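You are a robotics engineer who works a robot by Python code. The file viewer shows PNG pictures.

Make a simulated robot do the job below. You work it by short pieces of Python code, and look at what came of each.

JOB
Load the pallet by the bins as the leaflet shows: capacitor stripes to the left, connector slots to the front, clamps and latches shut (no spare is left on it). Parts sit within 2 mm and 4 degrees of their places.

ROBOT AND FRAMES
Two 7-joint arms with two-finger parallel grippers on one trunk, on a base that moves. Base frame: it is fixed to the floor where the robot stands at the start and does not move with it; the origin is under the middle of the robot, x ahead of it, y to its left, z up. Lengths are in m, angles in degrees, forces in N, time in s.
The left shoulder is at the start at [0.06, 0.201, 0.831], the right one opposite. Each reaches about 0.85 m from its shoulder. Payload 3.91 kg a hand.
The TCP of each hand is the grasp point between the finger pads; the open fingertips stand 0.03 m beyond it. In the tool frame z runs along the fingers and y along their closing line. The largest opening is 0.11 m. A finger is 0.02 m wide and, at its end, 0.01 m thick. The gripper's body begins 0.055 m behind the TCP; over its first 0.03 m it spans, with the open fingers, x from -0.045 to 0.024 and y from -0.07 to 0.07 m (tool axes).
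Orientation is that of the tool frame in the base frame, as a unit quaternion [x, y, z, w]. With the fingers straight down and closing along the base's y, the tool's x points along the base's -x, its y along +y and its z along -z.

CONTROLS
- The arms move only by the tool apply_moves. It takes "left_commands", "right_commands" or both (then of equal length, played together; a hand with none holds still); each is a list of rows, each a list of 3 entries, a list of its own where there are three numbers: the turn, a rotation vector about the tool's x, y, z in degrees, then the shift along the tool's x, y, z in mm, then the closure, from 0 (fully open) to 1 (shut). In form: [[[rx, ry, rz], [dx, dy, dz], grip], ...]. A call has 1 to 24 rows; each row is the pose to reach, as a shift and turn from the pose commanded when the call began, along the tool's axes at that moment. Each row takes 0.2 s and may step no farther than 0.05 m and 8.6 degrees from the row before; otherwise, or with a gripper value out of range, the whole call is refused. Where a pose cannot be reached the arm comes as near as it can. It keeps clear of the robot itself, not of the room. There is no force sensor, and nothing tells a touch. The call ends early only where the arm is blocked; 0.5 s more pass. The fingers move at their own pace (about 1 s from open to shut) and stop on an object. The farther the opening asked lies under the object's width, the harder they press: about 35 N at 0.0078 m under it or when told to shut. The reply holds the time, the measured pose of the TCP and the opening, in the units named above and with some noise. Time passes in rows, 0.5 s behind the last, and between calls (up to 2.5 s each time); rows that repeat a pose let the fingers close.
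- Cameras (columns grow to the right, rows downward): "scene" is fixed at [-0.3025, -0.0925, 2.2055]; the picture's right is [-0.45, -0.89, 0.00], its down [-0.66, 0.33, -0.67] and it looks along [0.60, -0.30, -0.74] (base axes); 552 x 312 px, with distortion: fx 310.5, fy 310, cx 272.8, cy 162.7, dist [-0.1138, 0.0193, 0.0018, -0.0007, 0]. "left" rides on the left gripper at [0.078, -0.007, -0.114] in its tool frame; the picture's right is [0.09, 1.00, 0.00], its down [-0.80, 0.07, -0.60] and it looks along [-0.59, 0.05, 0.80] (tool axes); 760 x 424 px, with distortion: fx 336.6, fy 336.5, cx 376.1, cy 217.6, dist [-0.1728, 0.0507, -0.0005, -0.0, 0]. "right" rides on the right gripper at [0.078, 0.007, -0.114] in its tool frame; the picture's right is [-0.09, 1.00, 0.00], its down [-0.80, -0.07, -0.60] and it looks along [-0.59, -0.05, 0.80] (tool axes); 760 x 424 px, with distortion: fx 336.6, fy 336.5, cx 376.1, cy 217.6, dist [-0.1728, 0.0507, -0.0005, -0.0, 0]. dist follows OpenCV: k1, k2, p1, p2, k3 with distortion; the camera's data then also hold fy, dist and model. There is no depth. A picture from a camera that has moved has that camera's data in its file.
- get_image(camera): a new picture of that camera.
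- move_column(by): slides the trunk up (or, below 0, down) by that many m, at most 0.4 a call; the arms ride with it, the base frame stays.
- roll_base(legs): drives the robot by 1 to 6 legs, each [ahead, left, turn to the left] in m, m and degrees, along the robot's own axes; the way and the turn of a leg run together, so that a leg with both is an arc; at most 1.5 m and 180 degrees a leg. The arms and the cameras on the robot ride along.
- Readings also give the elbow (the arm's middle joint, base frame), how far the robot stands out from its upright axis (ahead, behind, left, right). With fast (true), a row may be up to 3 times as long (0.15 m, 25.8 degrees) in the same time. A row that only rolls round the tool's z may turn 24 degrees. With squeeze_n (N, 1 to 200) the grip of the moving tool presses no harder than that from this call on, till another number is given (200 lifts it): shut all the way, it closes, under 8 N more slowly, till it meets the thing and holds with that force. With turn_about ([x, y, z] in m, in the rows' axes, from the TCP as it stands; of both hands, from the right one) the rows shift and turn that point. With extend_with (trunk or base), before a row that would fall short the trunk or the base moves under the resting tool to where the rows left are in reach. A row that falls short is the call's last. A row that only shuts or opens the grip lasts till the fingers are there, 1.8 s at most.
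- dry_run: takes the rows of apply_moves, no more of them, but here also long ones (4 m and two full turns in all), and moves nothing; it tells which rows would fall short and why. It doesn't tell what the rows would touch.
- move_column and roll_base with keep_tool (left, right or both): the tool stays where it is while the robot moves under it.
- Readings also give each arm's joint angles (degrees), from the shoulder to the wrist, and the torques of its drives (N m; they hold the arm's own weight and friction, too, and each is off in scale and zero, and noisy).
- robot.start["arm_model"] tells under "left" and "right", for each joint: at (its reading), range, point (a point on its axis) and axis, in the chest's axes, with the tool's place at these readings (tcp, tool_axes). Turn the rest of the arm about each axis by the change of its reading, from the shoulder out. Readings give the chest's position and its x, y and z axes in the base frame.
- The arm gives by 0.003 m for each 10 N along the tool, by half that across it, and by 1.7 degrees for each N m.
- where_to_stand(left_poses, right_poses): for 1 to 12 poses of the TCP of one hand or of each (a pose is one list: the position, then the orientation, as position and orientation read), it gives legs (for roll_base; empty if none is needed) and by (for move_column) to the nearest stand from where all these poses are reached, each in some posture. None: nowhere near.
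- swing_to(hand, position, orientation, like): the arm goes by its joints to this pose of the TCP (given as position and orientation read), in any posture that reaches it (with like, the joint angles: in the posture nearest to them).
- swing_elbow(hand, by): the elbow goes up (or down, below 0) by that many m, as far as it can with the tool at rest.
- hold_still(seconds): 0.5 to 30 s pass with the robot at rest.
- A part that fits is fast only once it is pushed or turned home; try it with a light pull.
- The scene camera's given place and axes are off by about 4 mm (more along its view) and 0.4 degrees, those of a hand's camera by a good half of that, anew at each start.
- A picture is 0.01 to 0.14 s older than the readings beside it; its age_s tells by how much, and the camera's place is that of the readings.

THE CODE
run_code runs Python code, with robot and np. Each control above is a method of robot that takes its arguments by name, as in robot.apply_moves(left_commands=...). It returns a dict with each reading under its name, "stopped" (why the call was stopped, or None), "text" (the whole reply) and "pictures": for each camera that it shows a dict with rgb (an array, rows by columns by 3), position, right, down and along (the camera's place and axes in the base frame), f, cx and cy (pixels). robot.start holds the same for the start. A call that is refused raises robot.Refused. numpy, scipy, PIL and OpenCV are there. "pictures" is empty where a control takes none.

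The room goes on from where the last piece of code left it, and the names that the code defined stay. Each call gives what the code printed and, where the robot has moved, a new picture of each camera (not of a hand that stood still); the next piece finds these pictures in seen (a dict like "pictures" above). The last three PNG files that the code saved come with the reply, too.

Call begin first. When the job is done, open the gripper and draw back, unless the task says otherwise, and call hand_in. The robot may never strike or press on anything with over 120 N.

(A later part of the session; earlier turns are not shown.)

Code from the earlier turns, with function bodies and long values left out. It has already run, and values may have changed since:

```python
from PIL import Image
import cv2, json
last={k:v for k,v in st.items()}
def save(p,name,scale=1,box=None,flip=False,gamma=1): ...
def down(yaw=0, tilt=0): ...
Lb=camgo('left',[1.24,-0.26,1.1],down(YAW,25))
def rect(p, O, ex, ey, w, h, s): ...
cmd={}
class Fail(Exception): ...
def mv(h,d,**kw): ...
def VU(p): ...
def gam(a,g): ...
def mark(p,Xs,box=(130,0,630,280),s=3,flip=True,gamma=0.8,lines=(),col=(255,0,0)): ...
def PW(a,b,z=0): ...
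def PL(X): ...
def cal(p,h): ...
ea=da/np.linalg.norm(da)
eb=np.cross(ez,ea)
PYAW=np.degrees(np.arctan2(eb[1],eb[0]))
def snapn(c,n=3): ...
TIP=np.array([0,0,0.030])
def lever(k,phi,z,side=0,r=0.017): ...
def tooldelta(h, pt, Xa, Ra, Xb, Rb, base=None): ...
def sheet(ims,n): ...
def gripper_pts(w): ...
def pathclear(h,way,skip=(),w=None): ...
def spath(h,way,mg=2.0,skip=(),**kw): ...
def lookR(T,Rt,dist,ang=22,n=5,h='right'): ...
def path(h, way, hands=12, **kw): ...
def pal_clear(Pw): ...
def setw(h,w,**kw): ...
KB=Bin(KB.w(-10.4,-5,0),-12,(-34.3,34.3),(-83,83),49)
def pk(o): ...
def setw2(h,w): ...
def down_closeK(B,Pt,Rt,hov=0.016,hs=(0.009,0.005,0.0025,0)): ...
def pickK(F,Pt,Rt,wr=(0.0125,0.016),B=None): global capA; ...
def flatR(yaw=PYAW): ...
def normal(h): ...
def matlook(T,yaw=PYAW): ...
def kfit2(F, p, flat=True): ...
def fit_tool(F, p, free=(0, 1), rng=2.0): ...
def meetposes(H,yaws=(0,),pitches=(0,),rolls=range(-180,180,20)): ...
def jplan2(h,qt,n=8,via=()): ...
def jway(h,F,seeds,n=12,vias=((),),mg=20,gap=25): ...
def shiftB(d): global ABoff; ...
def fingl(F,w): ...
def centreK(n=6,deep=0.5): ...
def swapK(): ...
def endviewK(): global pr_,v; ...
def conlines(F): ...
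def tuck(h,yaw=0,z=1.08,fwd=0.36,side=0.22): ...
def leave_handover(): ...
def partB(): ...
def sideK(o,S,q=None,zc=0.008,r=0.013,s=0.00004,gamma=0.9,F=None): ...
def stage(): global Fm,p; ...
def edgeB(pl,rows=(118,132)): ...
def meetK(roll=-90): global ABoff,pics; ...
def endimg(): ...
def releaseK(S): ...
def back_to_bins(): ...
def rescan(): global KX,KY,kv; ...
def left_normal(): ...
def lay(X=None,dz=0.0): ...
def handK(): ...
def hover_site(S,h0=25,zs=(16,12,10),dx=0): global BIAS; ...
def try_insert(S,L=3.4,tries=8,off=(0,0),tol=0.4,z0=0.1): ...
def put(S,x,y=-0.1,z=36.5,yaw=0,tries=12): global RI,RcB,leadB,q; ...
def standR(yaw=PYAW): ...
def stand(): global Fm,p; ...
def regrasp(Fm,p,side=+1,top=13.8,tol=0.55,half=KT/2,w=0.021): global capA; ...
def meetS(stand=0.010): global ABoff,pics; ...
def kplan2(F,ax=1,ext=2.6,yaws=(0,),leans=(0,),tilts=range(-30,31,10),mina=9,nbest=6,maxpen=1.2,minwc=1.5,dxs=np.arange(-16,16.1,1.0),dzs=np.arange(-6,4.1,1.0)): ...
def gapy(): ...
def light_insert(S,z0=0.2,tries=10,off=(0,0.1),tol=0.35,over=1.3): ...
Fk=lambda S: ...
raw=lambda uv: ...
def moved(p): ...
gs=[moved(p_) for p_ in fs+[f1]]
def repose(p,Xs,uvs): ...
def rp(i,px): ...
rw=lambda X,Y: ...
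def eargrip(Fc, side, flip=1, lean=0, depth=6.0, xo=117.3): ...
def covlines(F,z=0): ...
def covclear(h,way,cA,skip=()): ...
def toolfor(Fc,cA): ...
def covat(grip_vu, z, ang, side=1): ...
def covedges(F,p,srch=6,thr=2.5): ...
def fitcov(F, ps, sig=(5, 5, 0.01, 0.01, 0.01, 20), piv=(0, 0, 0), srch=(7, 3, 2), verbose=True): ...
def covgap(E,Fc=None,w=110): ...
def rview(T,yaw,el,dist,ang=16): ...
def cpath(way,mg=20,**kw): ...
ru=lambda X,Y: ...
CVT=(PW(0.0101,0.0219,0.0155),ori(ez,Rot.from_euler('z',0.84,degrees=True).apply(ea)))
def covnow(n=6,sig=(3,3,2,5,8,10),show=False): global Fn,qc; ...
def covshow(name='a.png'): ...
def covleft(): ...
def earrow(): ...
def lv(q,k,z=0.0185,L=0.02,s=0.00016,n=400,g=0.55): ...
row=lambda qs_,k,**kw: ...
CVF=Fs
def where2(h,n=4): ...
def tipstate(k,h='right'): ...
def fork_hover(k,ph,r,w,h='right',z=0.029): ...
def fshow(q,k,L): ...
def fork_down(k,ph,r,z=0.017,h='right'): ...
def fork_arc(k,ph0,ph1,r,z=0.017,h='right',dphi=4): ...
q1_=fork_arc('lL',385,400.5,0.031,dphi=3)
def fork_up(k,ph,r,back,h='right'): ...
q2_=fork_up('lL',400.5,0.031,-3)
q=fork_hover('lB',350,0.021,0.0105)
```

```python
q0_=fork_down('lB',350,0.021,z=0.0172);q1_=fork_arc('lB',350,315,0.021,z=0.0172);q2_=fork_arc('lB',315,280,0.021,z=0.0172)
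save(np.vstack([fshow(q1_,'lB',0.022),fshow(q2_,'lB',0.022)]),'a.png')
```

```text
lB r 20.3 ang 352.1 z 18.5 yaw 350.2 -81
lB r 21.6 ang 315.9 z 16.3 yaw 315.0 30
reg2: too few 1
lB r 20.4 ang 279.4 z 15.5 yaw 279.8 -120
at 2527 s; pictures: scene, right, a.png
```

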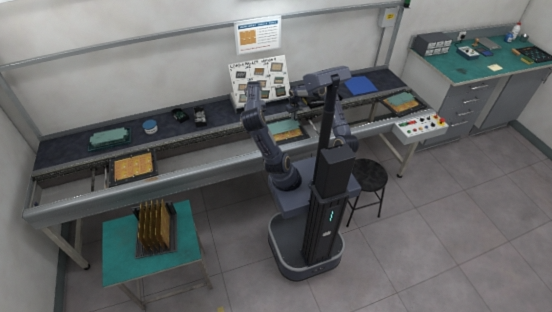

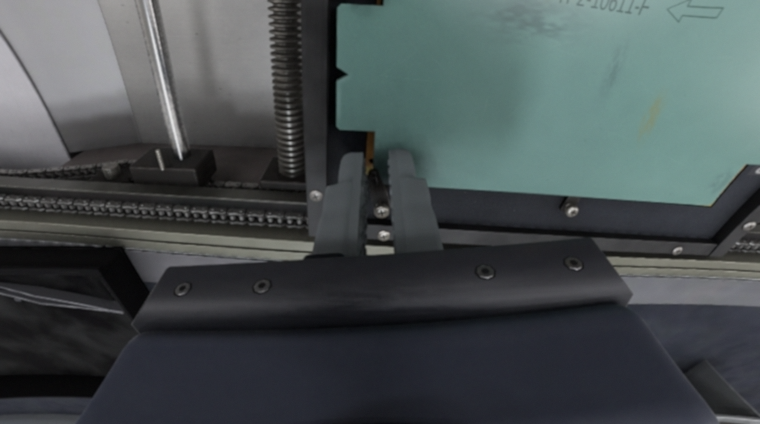

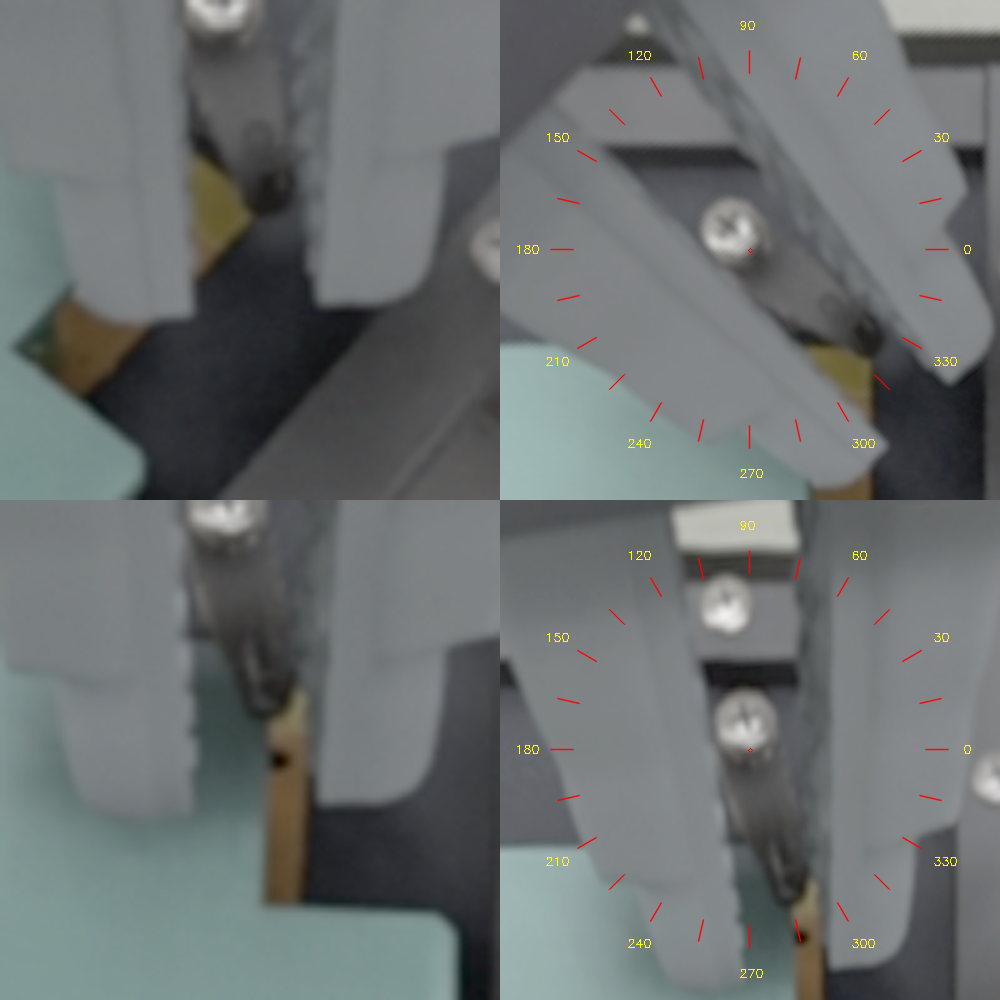

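```python
q1_=fork_arc('lB',280,259,0.021,z=0.0168,dphi=3)
q2_=fork_up('lB',259,0.021,+4)
save(np.vstack([fshow(q1_,'lB',0.022),fshow(q2_,'lB',0.022)]),'a.png')
```

```text
reg2: too few 1
reg2: too few 0
lB r 22.2 ang 258.3 z 18.5 yaw 259.3 -102
reg2: too few 0
reg2: too few 1
at 2531 s; pictures: scene, right, a.png
```

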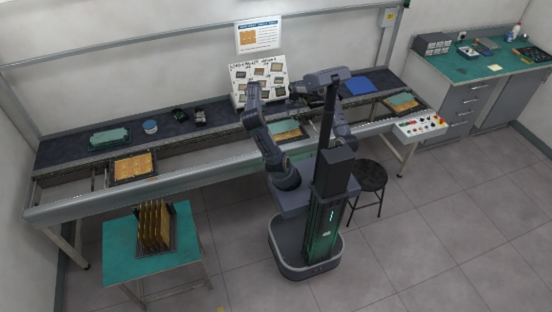

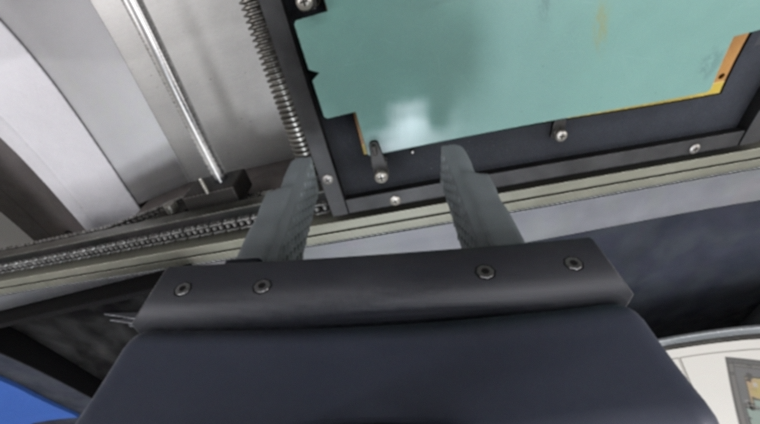

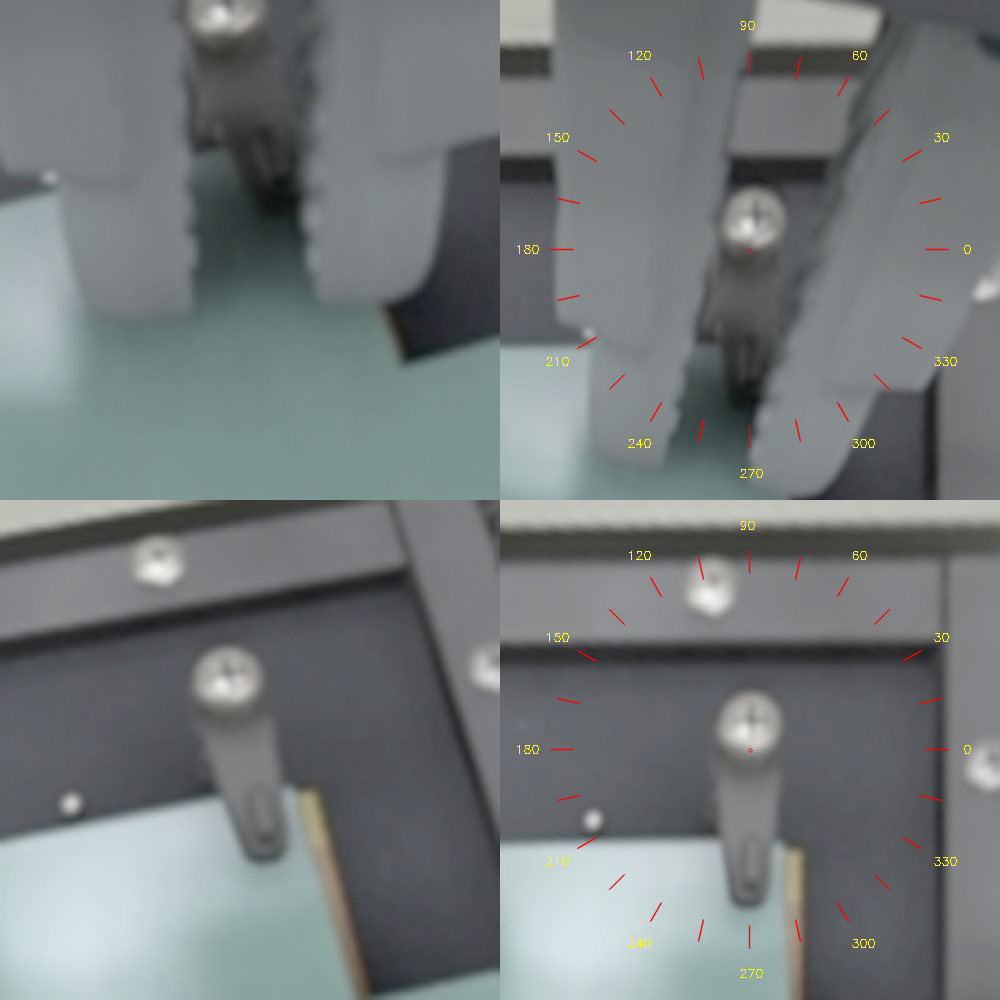

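```python
mv('right',[0,0,0.02])
q=fork_hover('lR',270,0.0175,0.0112);print(last['right_width'],np.round(last['right_joint angles']));save(fshow(q,'lR',0.016),'a.png')
```

```text
lR r 18.0 ang 268.0 z 29.4 yaw 270.1 37
0.0114 [-10.  48.  -3.  89. -24.  48.  25.]
at 2537 s; pictures: scene, right, a.png
```

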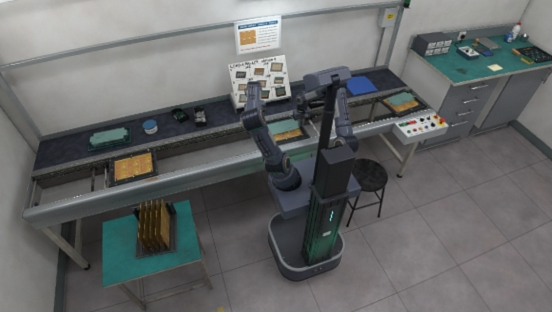

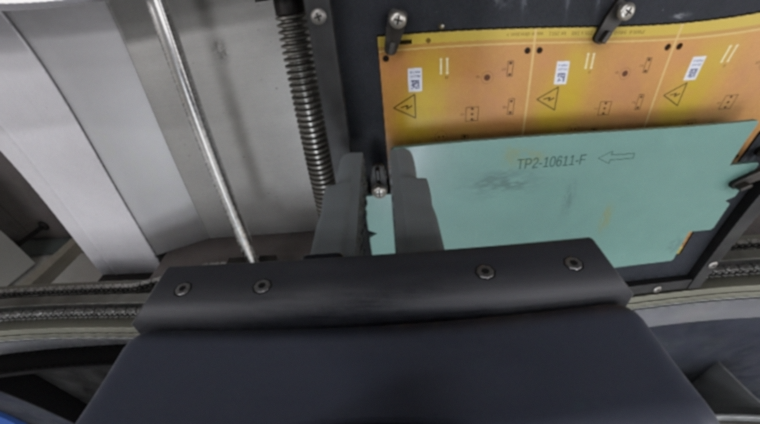

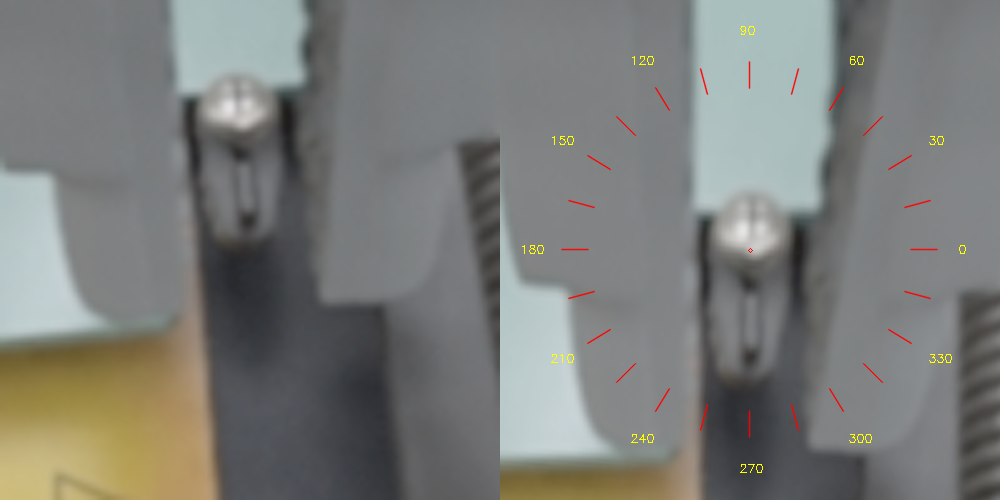

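```python
q0_=fork_down('lR',270,0.0175,z=0.0168);q1_=fork_arc('lR',270,228,0.0175,z=0.0168);q2_=fork_arc('lR',228,195,0.0175,z=0.0168)
save(np.vstack([fshow(q1_,'lR',0.016),fshow(q2_,'lR',0.016)]),'a.png')
```

```text
lR r 17.4 ang 271.4 z 16.3 yaw 269.7 34
lR r 17.9 ang 226.4 z 17.1 yaw 228.3 -85
lR r 17.6 ang 195.6 z 18.0 yaw 194.9 -89
at 2543 s; pictures: scene, right, a.png
```

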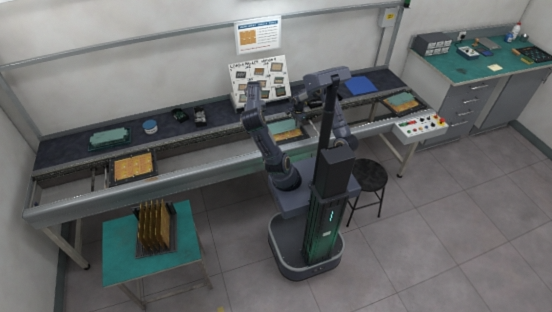

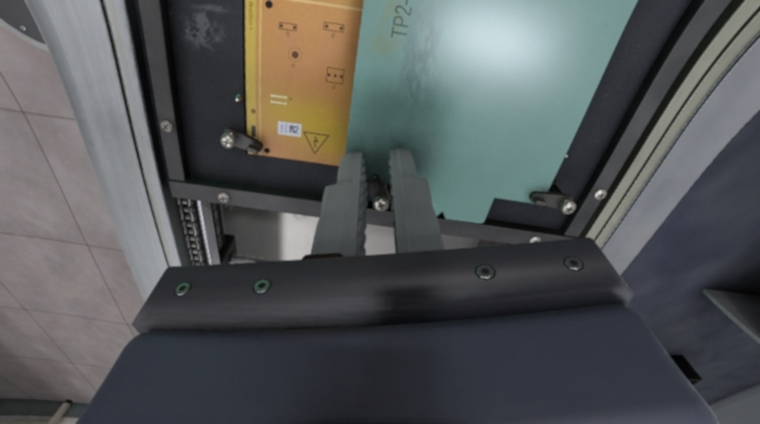

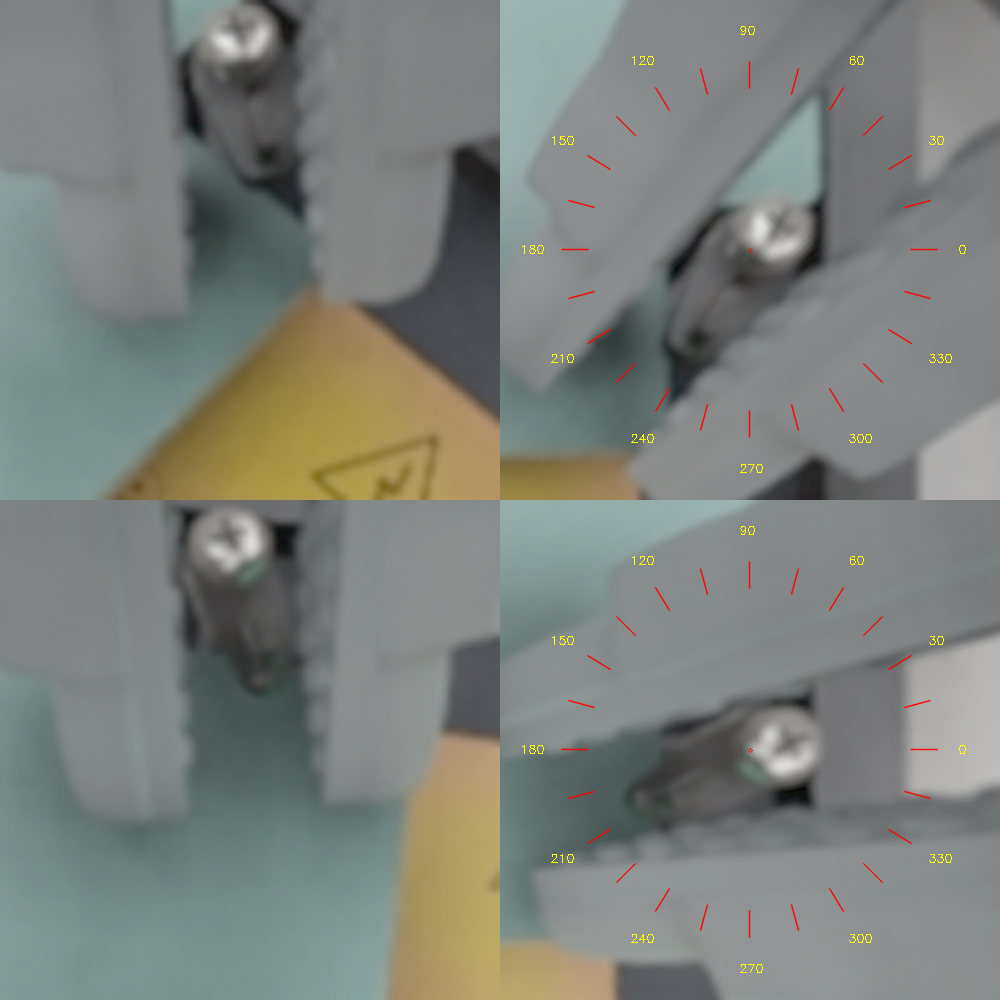

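```python
q1_=fork_arc('lR',195,168,0.0175,z=0.0168,dphi=3)
q2_=fork_up('lR',168,0.0175,+6)
save(np.vstack([fshow(q1_,'lR',0.016),fshow(q2_,'lR',0.016)]),'a.png')
```

```text
lR r 16.8 ang 167.2 z 15.9 yaw 167.7 18
at 2549 s; pictures: scene, right, a.png
```

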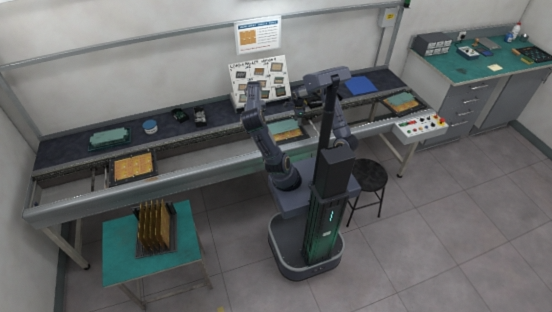

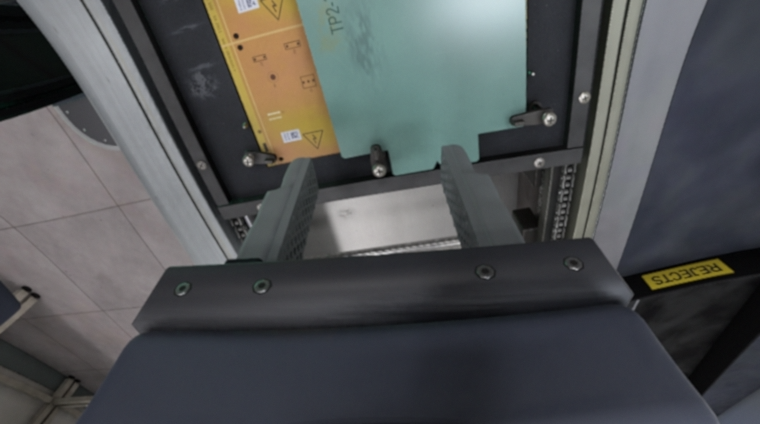

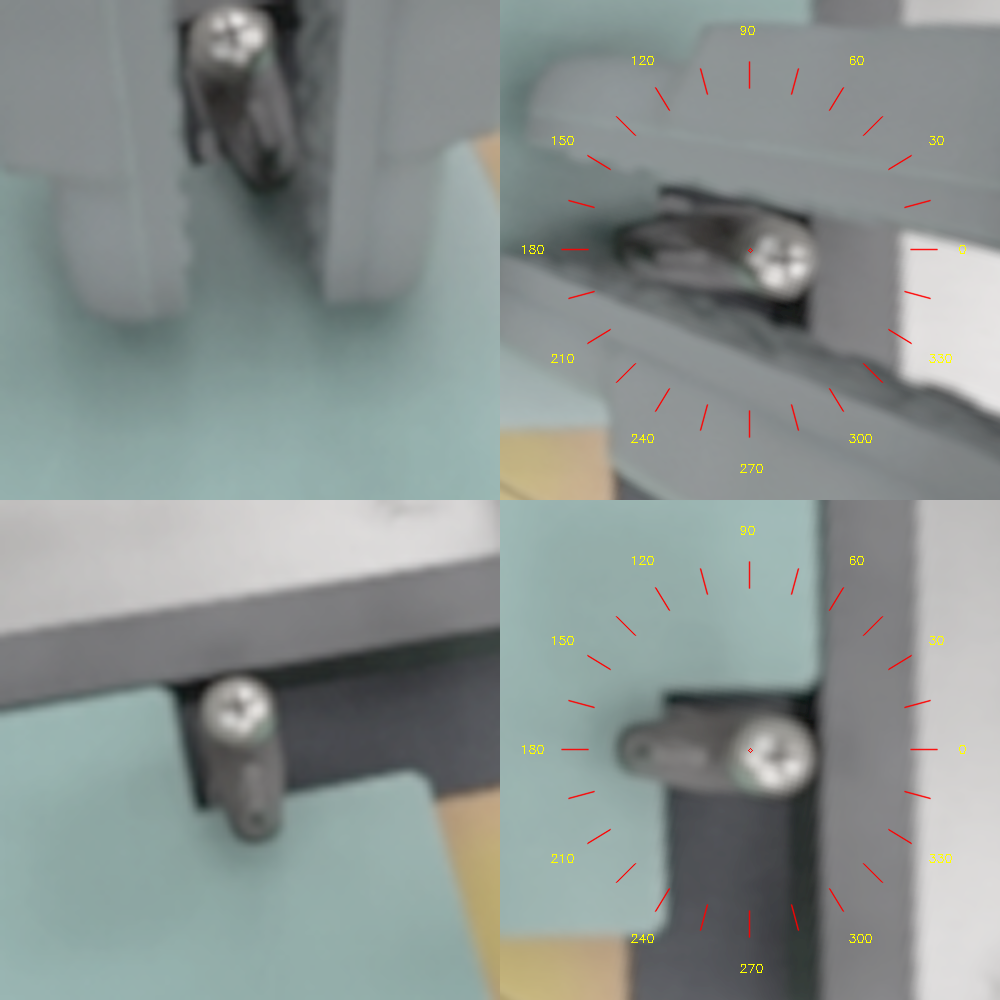

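```python
mv('right',[0,0,0.04]);setw('right',0.11);fv=[]
for T_,yaw,tilt,dist in((PW(0.0,-0.012,0.01),0,0,0.40),(PW(-0.07,-0.06,0.01),0,0,0.25),(PW(0.07,-0.06,0.01),0,0,0.25),(PW(0.03,0.06,0.01),0,-8,0.27)):
    try: lookR(T_,down(PYAW+yaw,tilt),dist,ang=20,n=1);fv.append(where2('right',8)[2]);print(fv[-1]['nreg'])
    except Fail as e: print(str(e)[:200])
Fs2=fitcov(CVF,[q_ for q_ in fv if q_['nreg']>12],sig=(3,3,2,8,8,10));print((PL(Fs2[0])*1e3).round(2),(CVT[1].inv()*Fs2[1]).as_rotvec(degrees=True).round(2))
save(gam(rect(fv[0],PW(0,-0.005,0.01),ea,-eb,1300,1100,0.00026),0.7),'a.png')
kw=dict(z=0.004,L=0.021,n=330,s=0.0002)
save(sheet([lv(fv[1],'cFL',**kw),lv(fv[1],'cFM',**kw),lv(fv[2],'cFR',**kw),lv(fv[3],'cB',**kw),lv(fv[1],'lL',L=0.033,n=330,s=0.00027),lv(gs[2],'cFL',**kw),lv(gs[0],'cFM',**kw),lv(gs[1],'cFR',**kw),lv(gs[2],'cB',**kw),lv(gs[2],'lL',L=0.033,n=330,s=0.00027)],5),'b.png')
```

```text
34
42
44
reg2: too few 3
-189
fitcov [270, 144, 153] [ 0.02 -0.15  0.32  6.31 -0.75  0.5 ] 0.14
[ 9.58 22.04 15.13] [ 0.55 -0.12  0.11]
at 2558 s; pictures: scene, right, a.png, b.png
```

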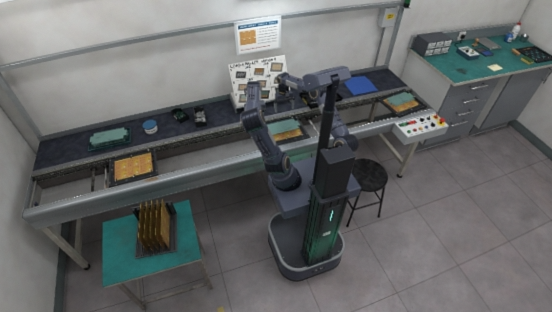

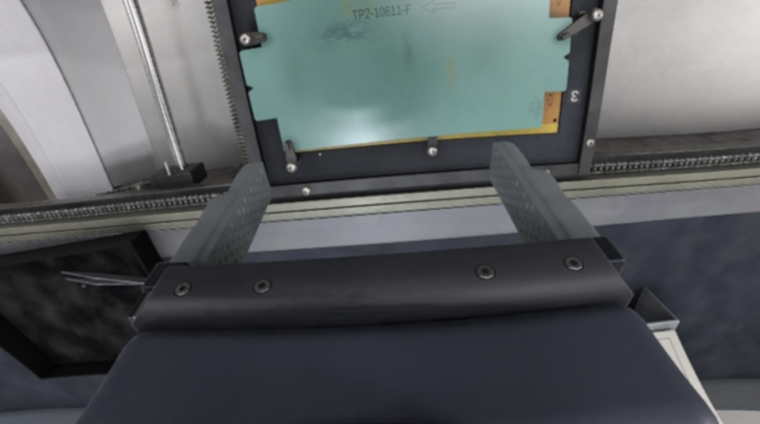

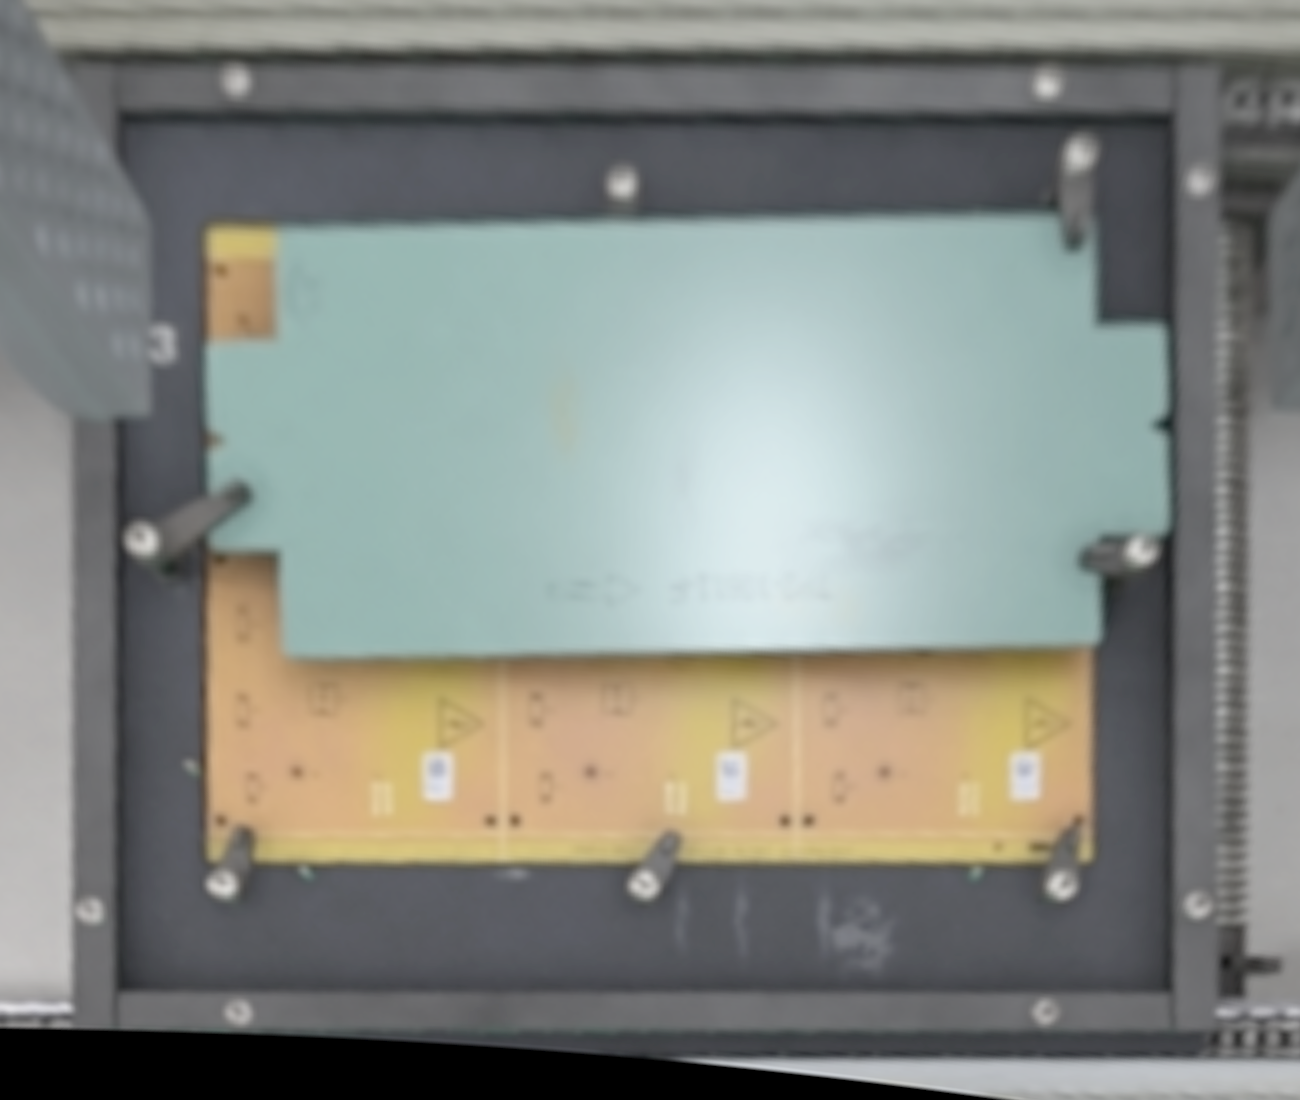

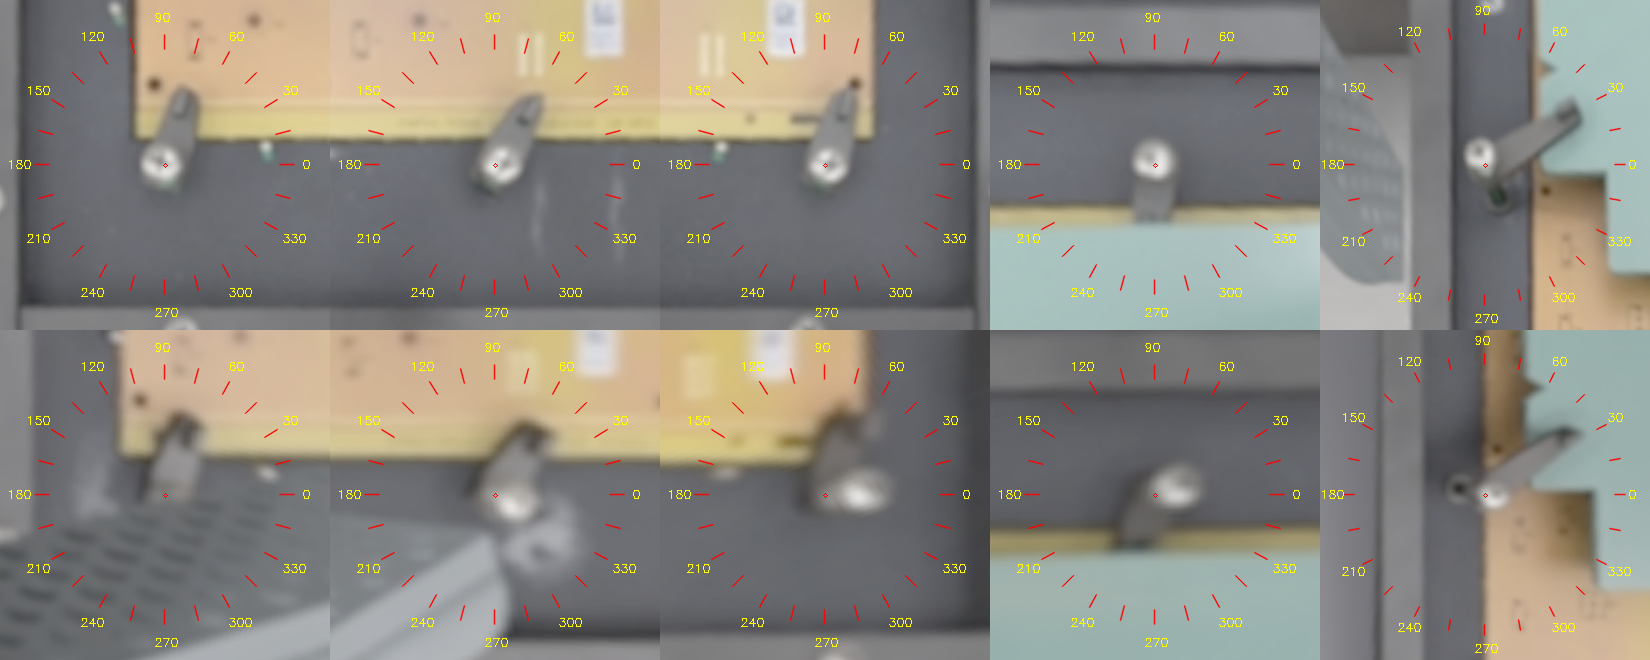

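```python
mv('right',[0,0,0.04]);uv_=[]
Tq=PW(0.03,-0.02,0.006)
try:
    E1=rview(Tq,35,32,0.33,18);jway('right',E1,[[43,45,21,110,-60,-40,-22],[-20,50,-10,100,-20,30,-20],np.array(last['right_joint angles'])])
    for ways in([rview(Tq,25,22,0.29,16),rview(Tq,18,13,0.27,14)],[rview(Tq,35,24,0.31,16),rview(PW(0.08,0.02,0.006),65,22,0.29,16),rview(PW(0.1,0.03,0.008),84,12,0.25,14)]):
        c=min(pathclear('right',ways).values());print(round(c),min(pal_clear(*E_) for E_ in ways) if 0 else '',[round(float((E_[0]+E_[1].apply(gripper_pts(110))*1e-3)[:,2].min()),3) for E_ in ways])
        if c>24: spath('right',ways,step=0.025);uv_.append(cal(snapn('right',10),'right'))
except Fail as e: print(str(e)[:300])
if uv_: save(np.vstack([mark(p_,[],box=(200,35,560,135),s=4,gamma=0.55) for p_ in uv_]),'a.png')
```

```text
29  [0.839, 0.795]
23  [0.851, 0.839, 0.789]
at 2563 s; pictures: scene, right, a.png
```

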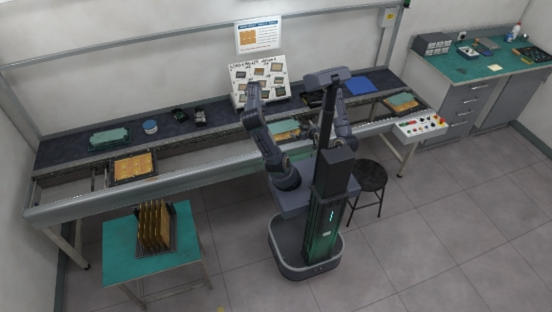

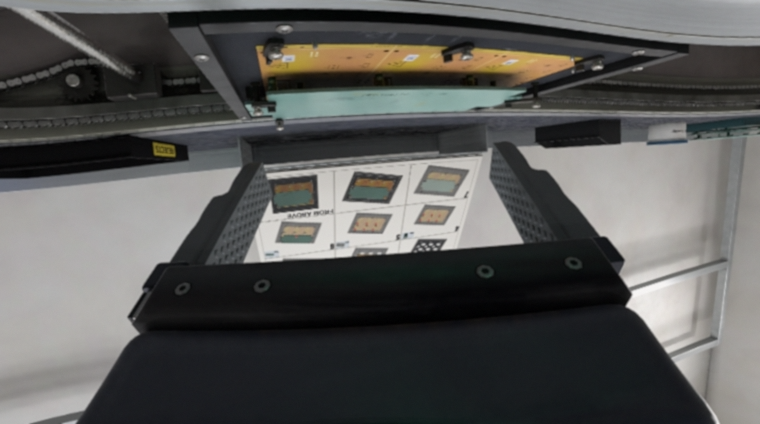

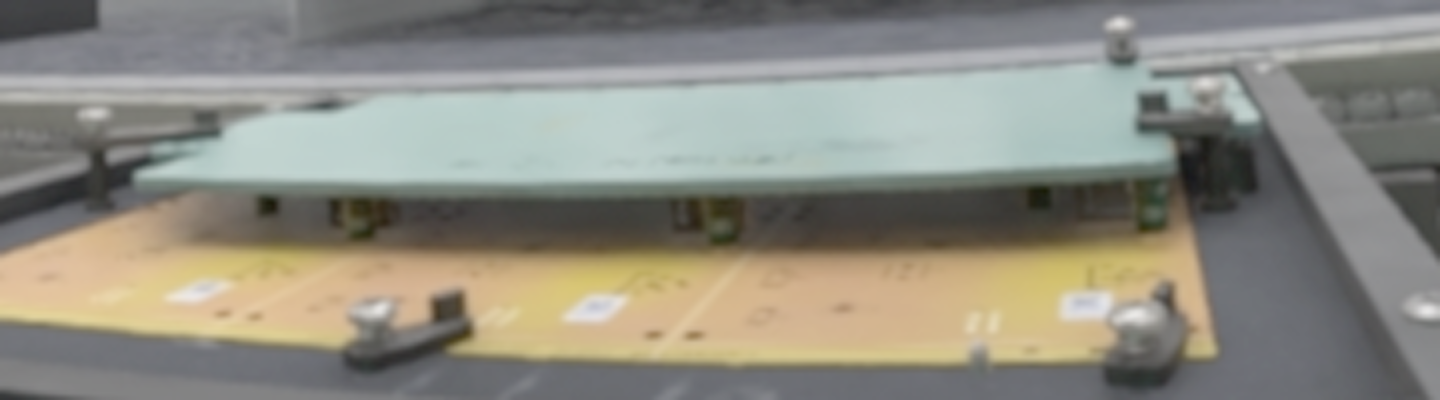

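```python
spath('right',[rview(Tq,25,24,0.31,16),rview(Tq,35,34,0.35,18)],step=0.025)
tuck('right');setw('right',0.11);setw('left',0.11);tuck('left');print(normal('left'),normal('right'),VU(cmd['left'][0]),VU(cmd['right'][0]),last['left_width'],last['right_width'])
sc=snapn('scene',6);s0=robot.start['pictures']['scene']['rgb']
save(np.vstack([cv2.resize(a,None,fx=2.4,fy=2.4,interpolation=cv2.INTER_CUBIC) for a in(np.array(s0),sc['rgb'])]),'a.png')
```

```text
True True [ 1.0176 -0.5004  1.08  ] [ 1.0161 -0.9404  1.08  ] 0.1098 0.1096
at 2574 s; pictures: scene, right, left, a.png
```

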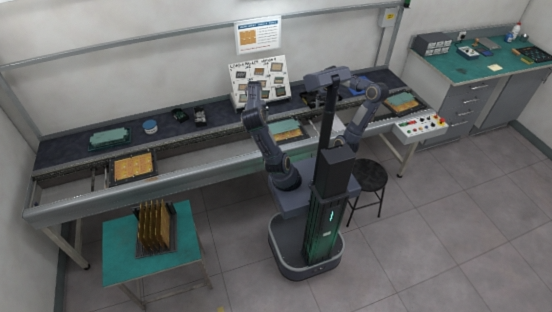

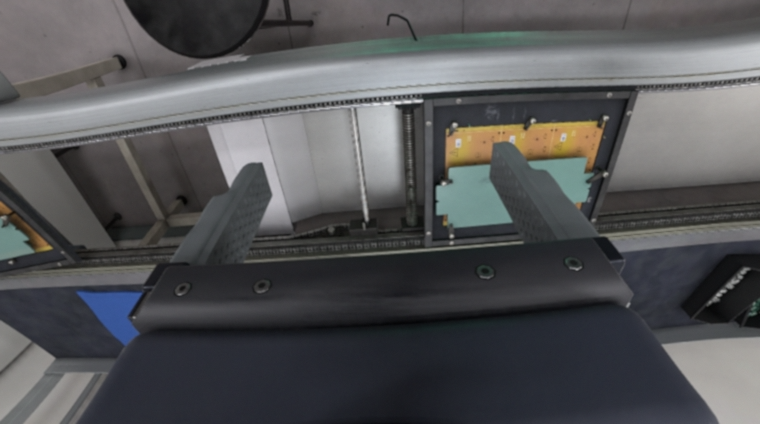

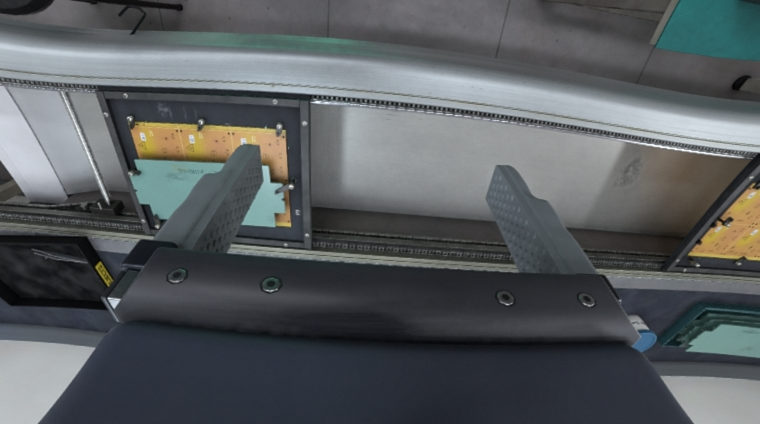

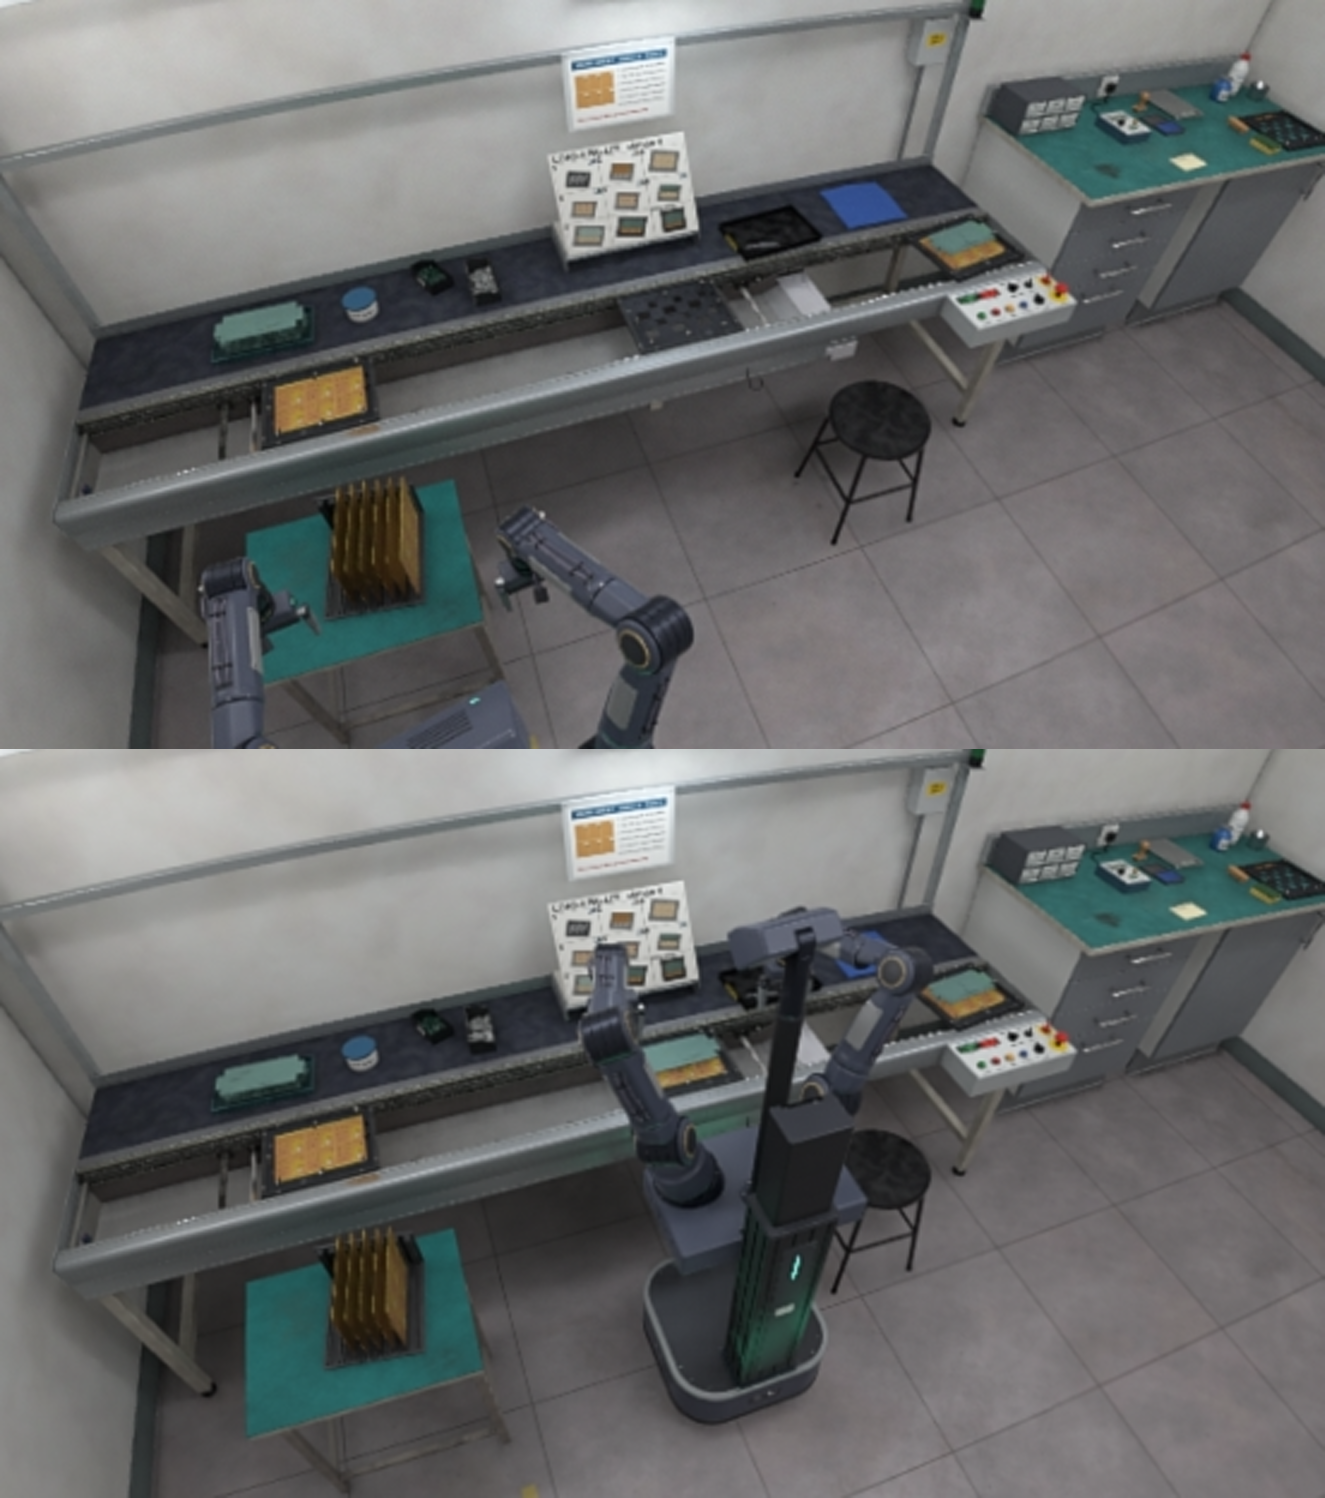

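```python
bxx=(140,92,235,140)
save(np.vstack([np.array(Image.fromarray(np.array(a)).crop(bxx).resize((1140,576),Image.BICUBIC)) for a in(gam(np.array(s0),0.7),gam(sc['rgb'],0.7))]),'a.png')
cs=[KB.w(x,y,KB.top) for x,y in((-38,-86),(38,-86),(38,86),(-38,86),(-38,-86))]
save(np.hstack([mark(p_,[],box=b_,s=3,gamma=0.6,lines=[np.array(cs)]) for p_,b_ in((cal(Lb,'left'),(170,0,370,200)),(KB.vs[2],(280,20,480,220)))]),'b.png')
```

```text
at 2574 s; pictures: a.png, b.png
```

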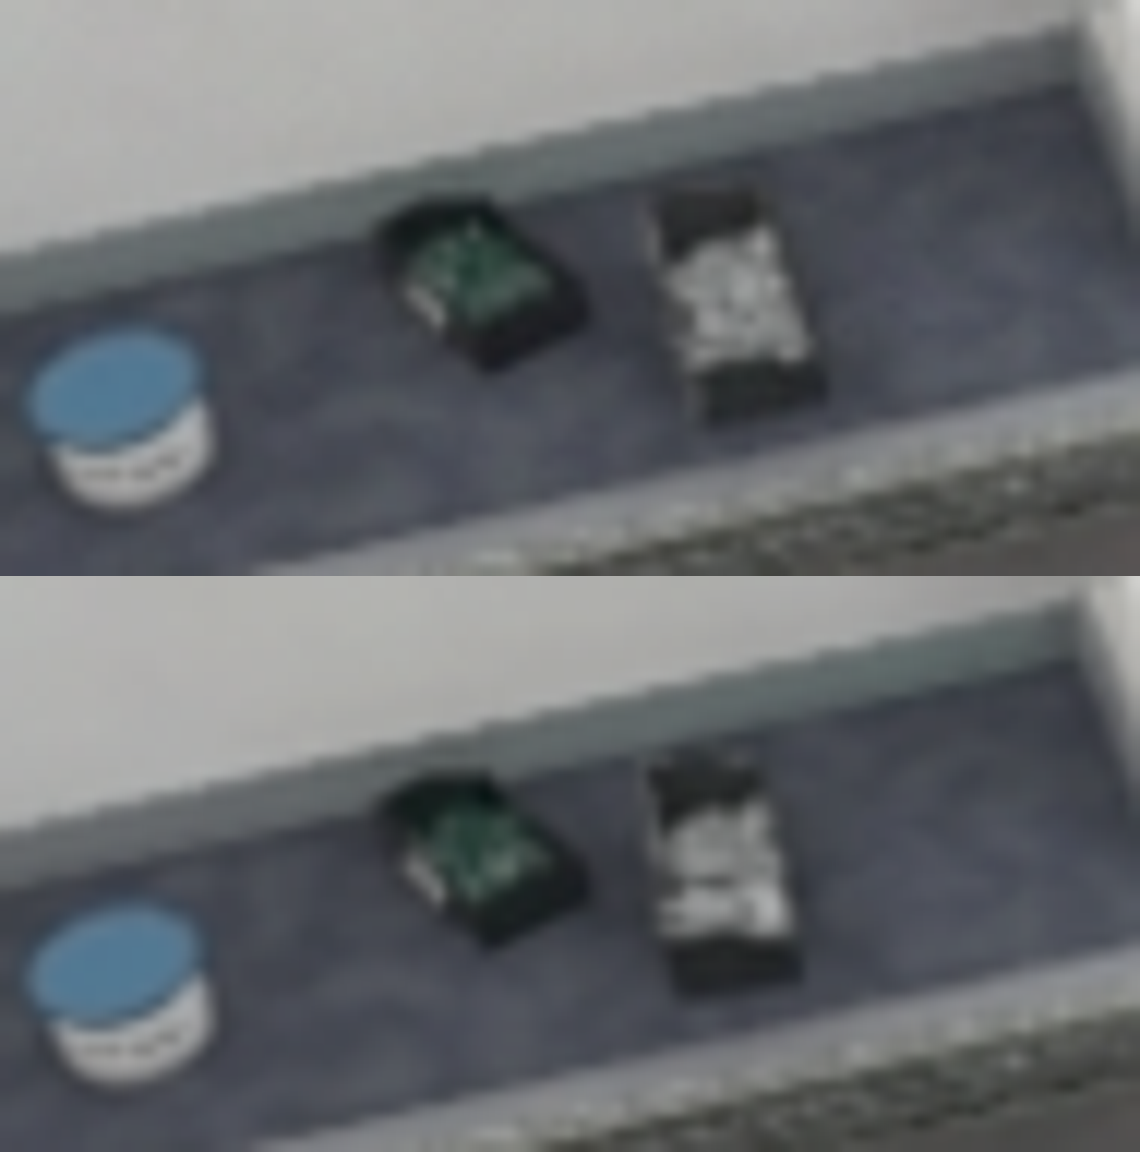

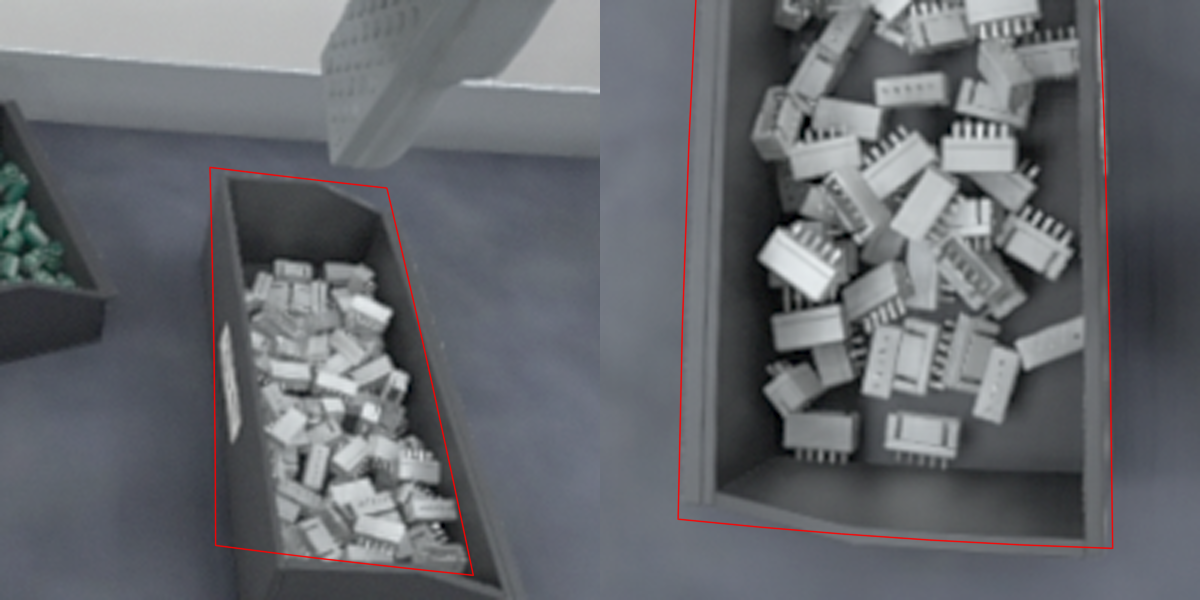

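Request:
hand_in()

```text
Handed in.
```

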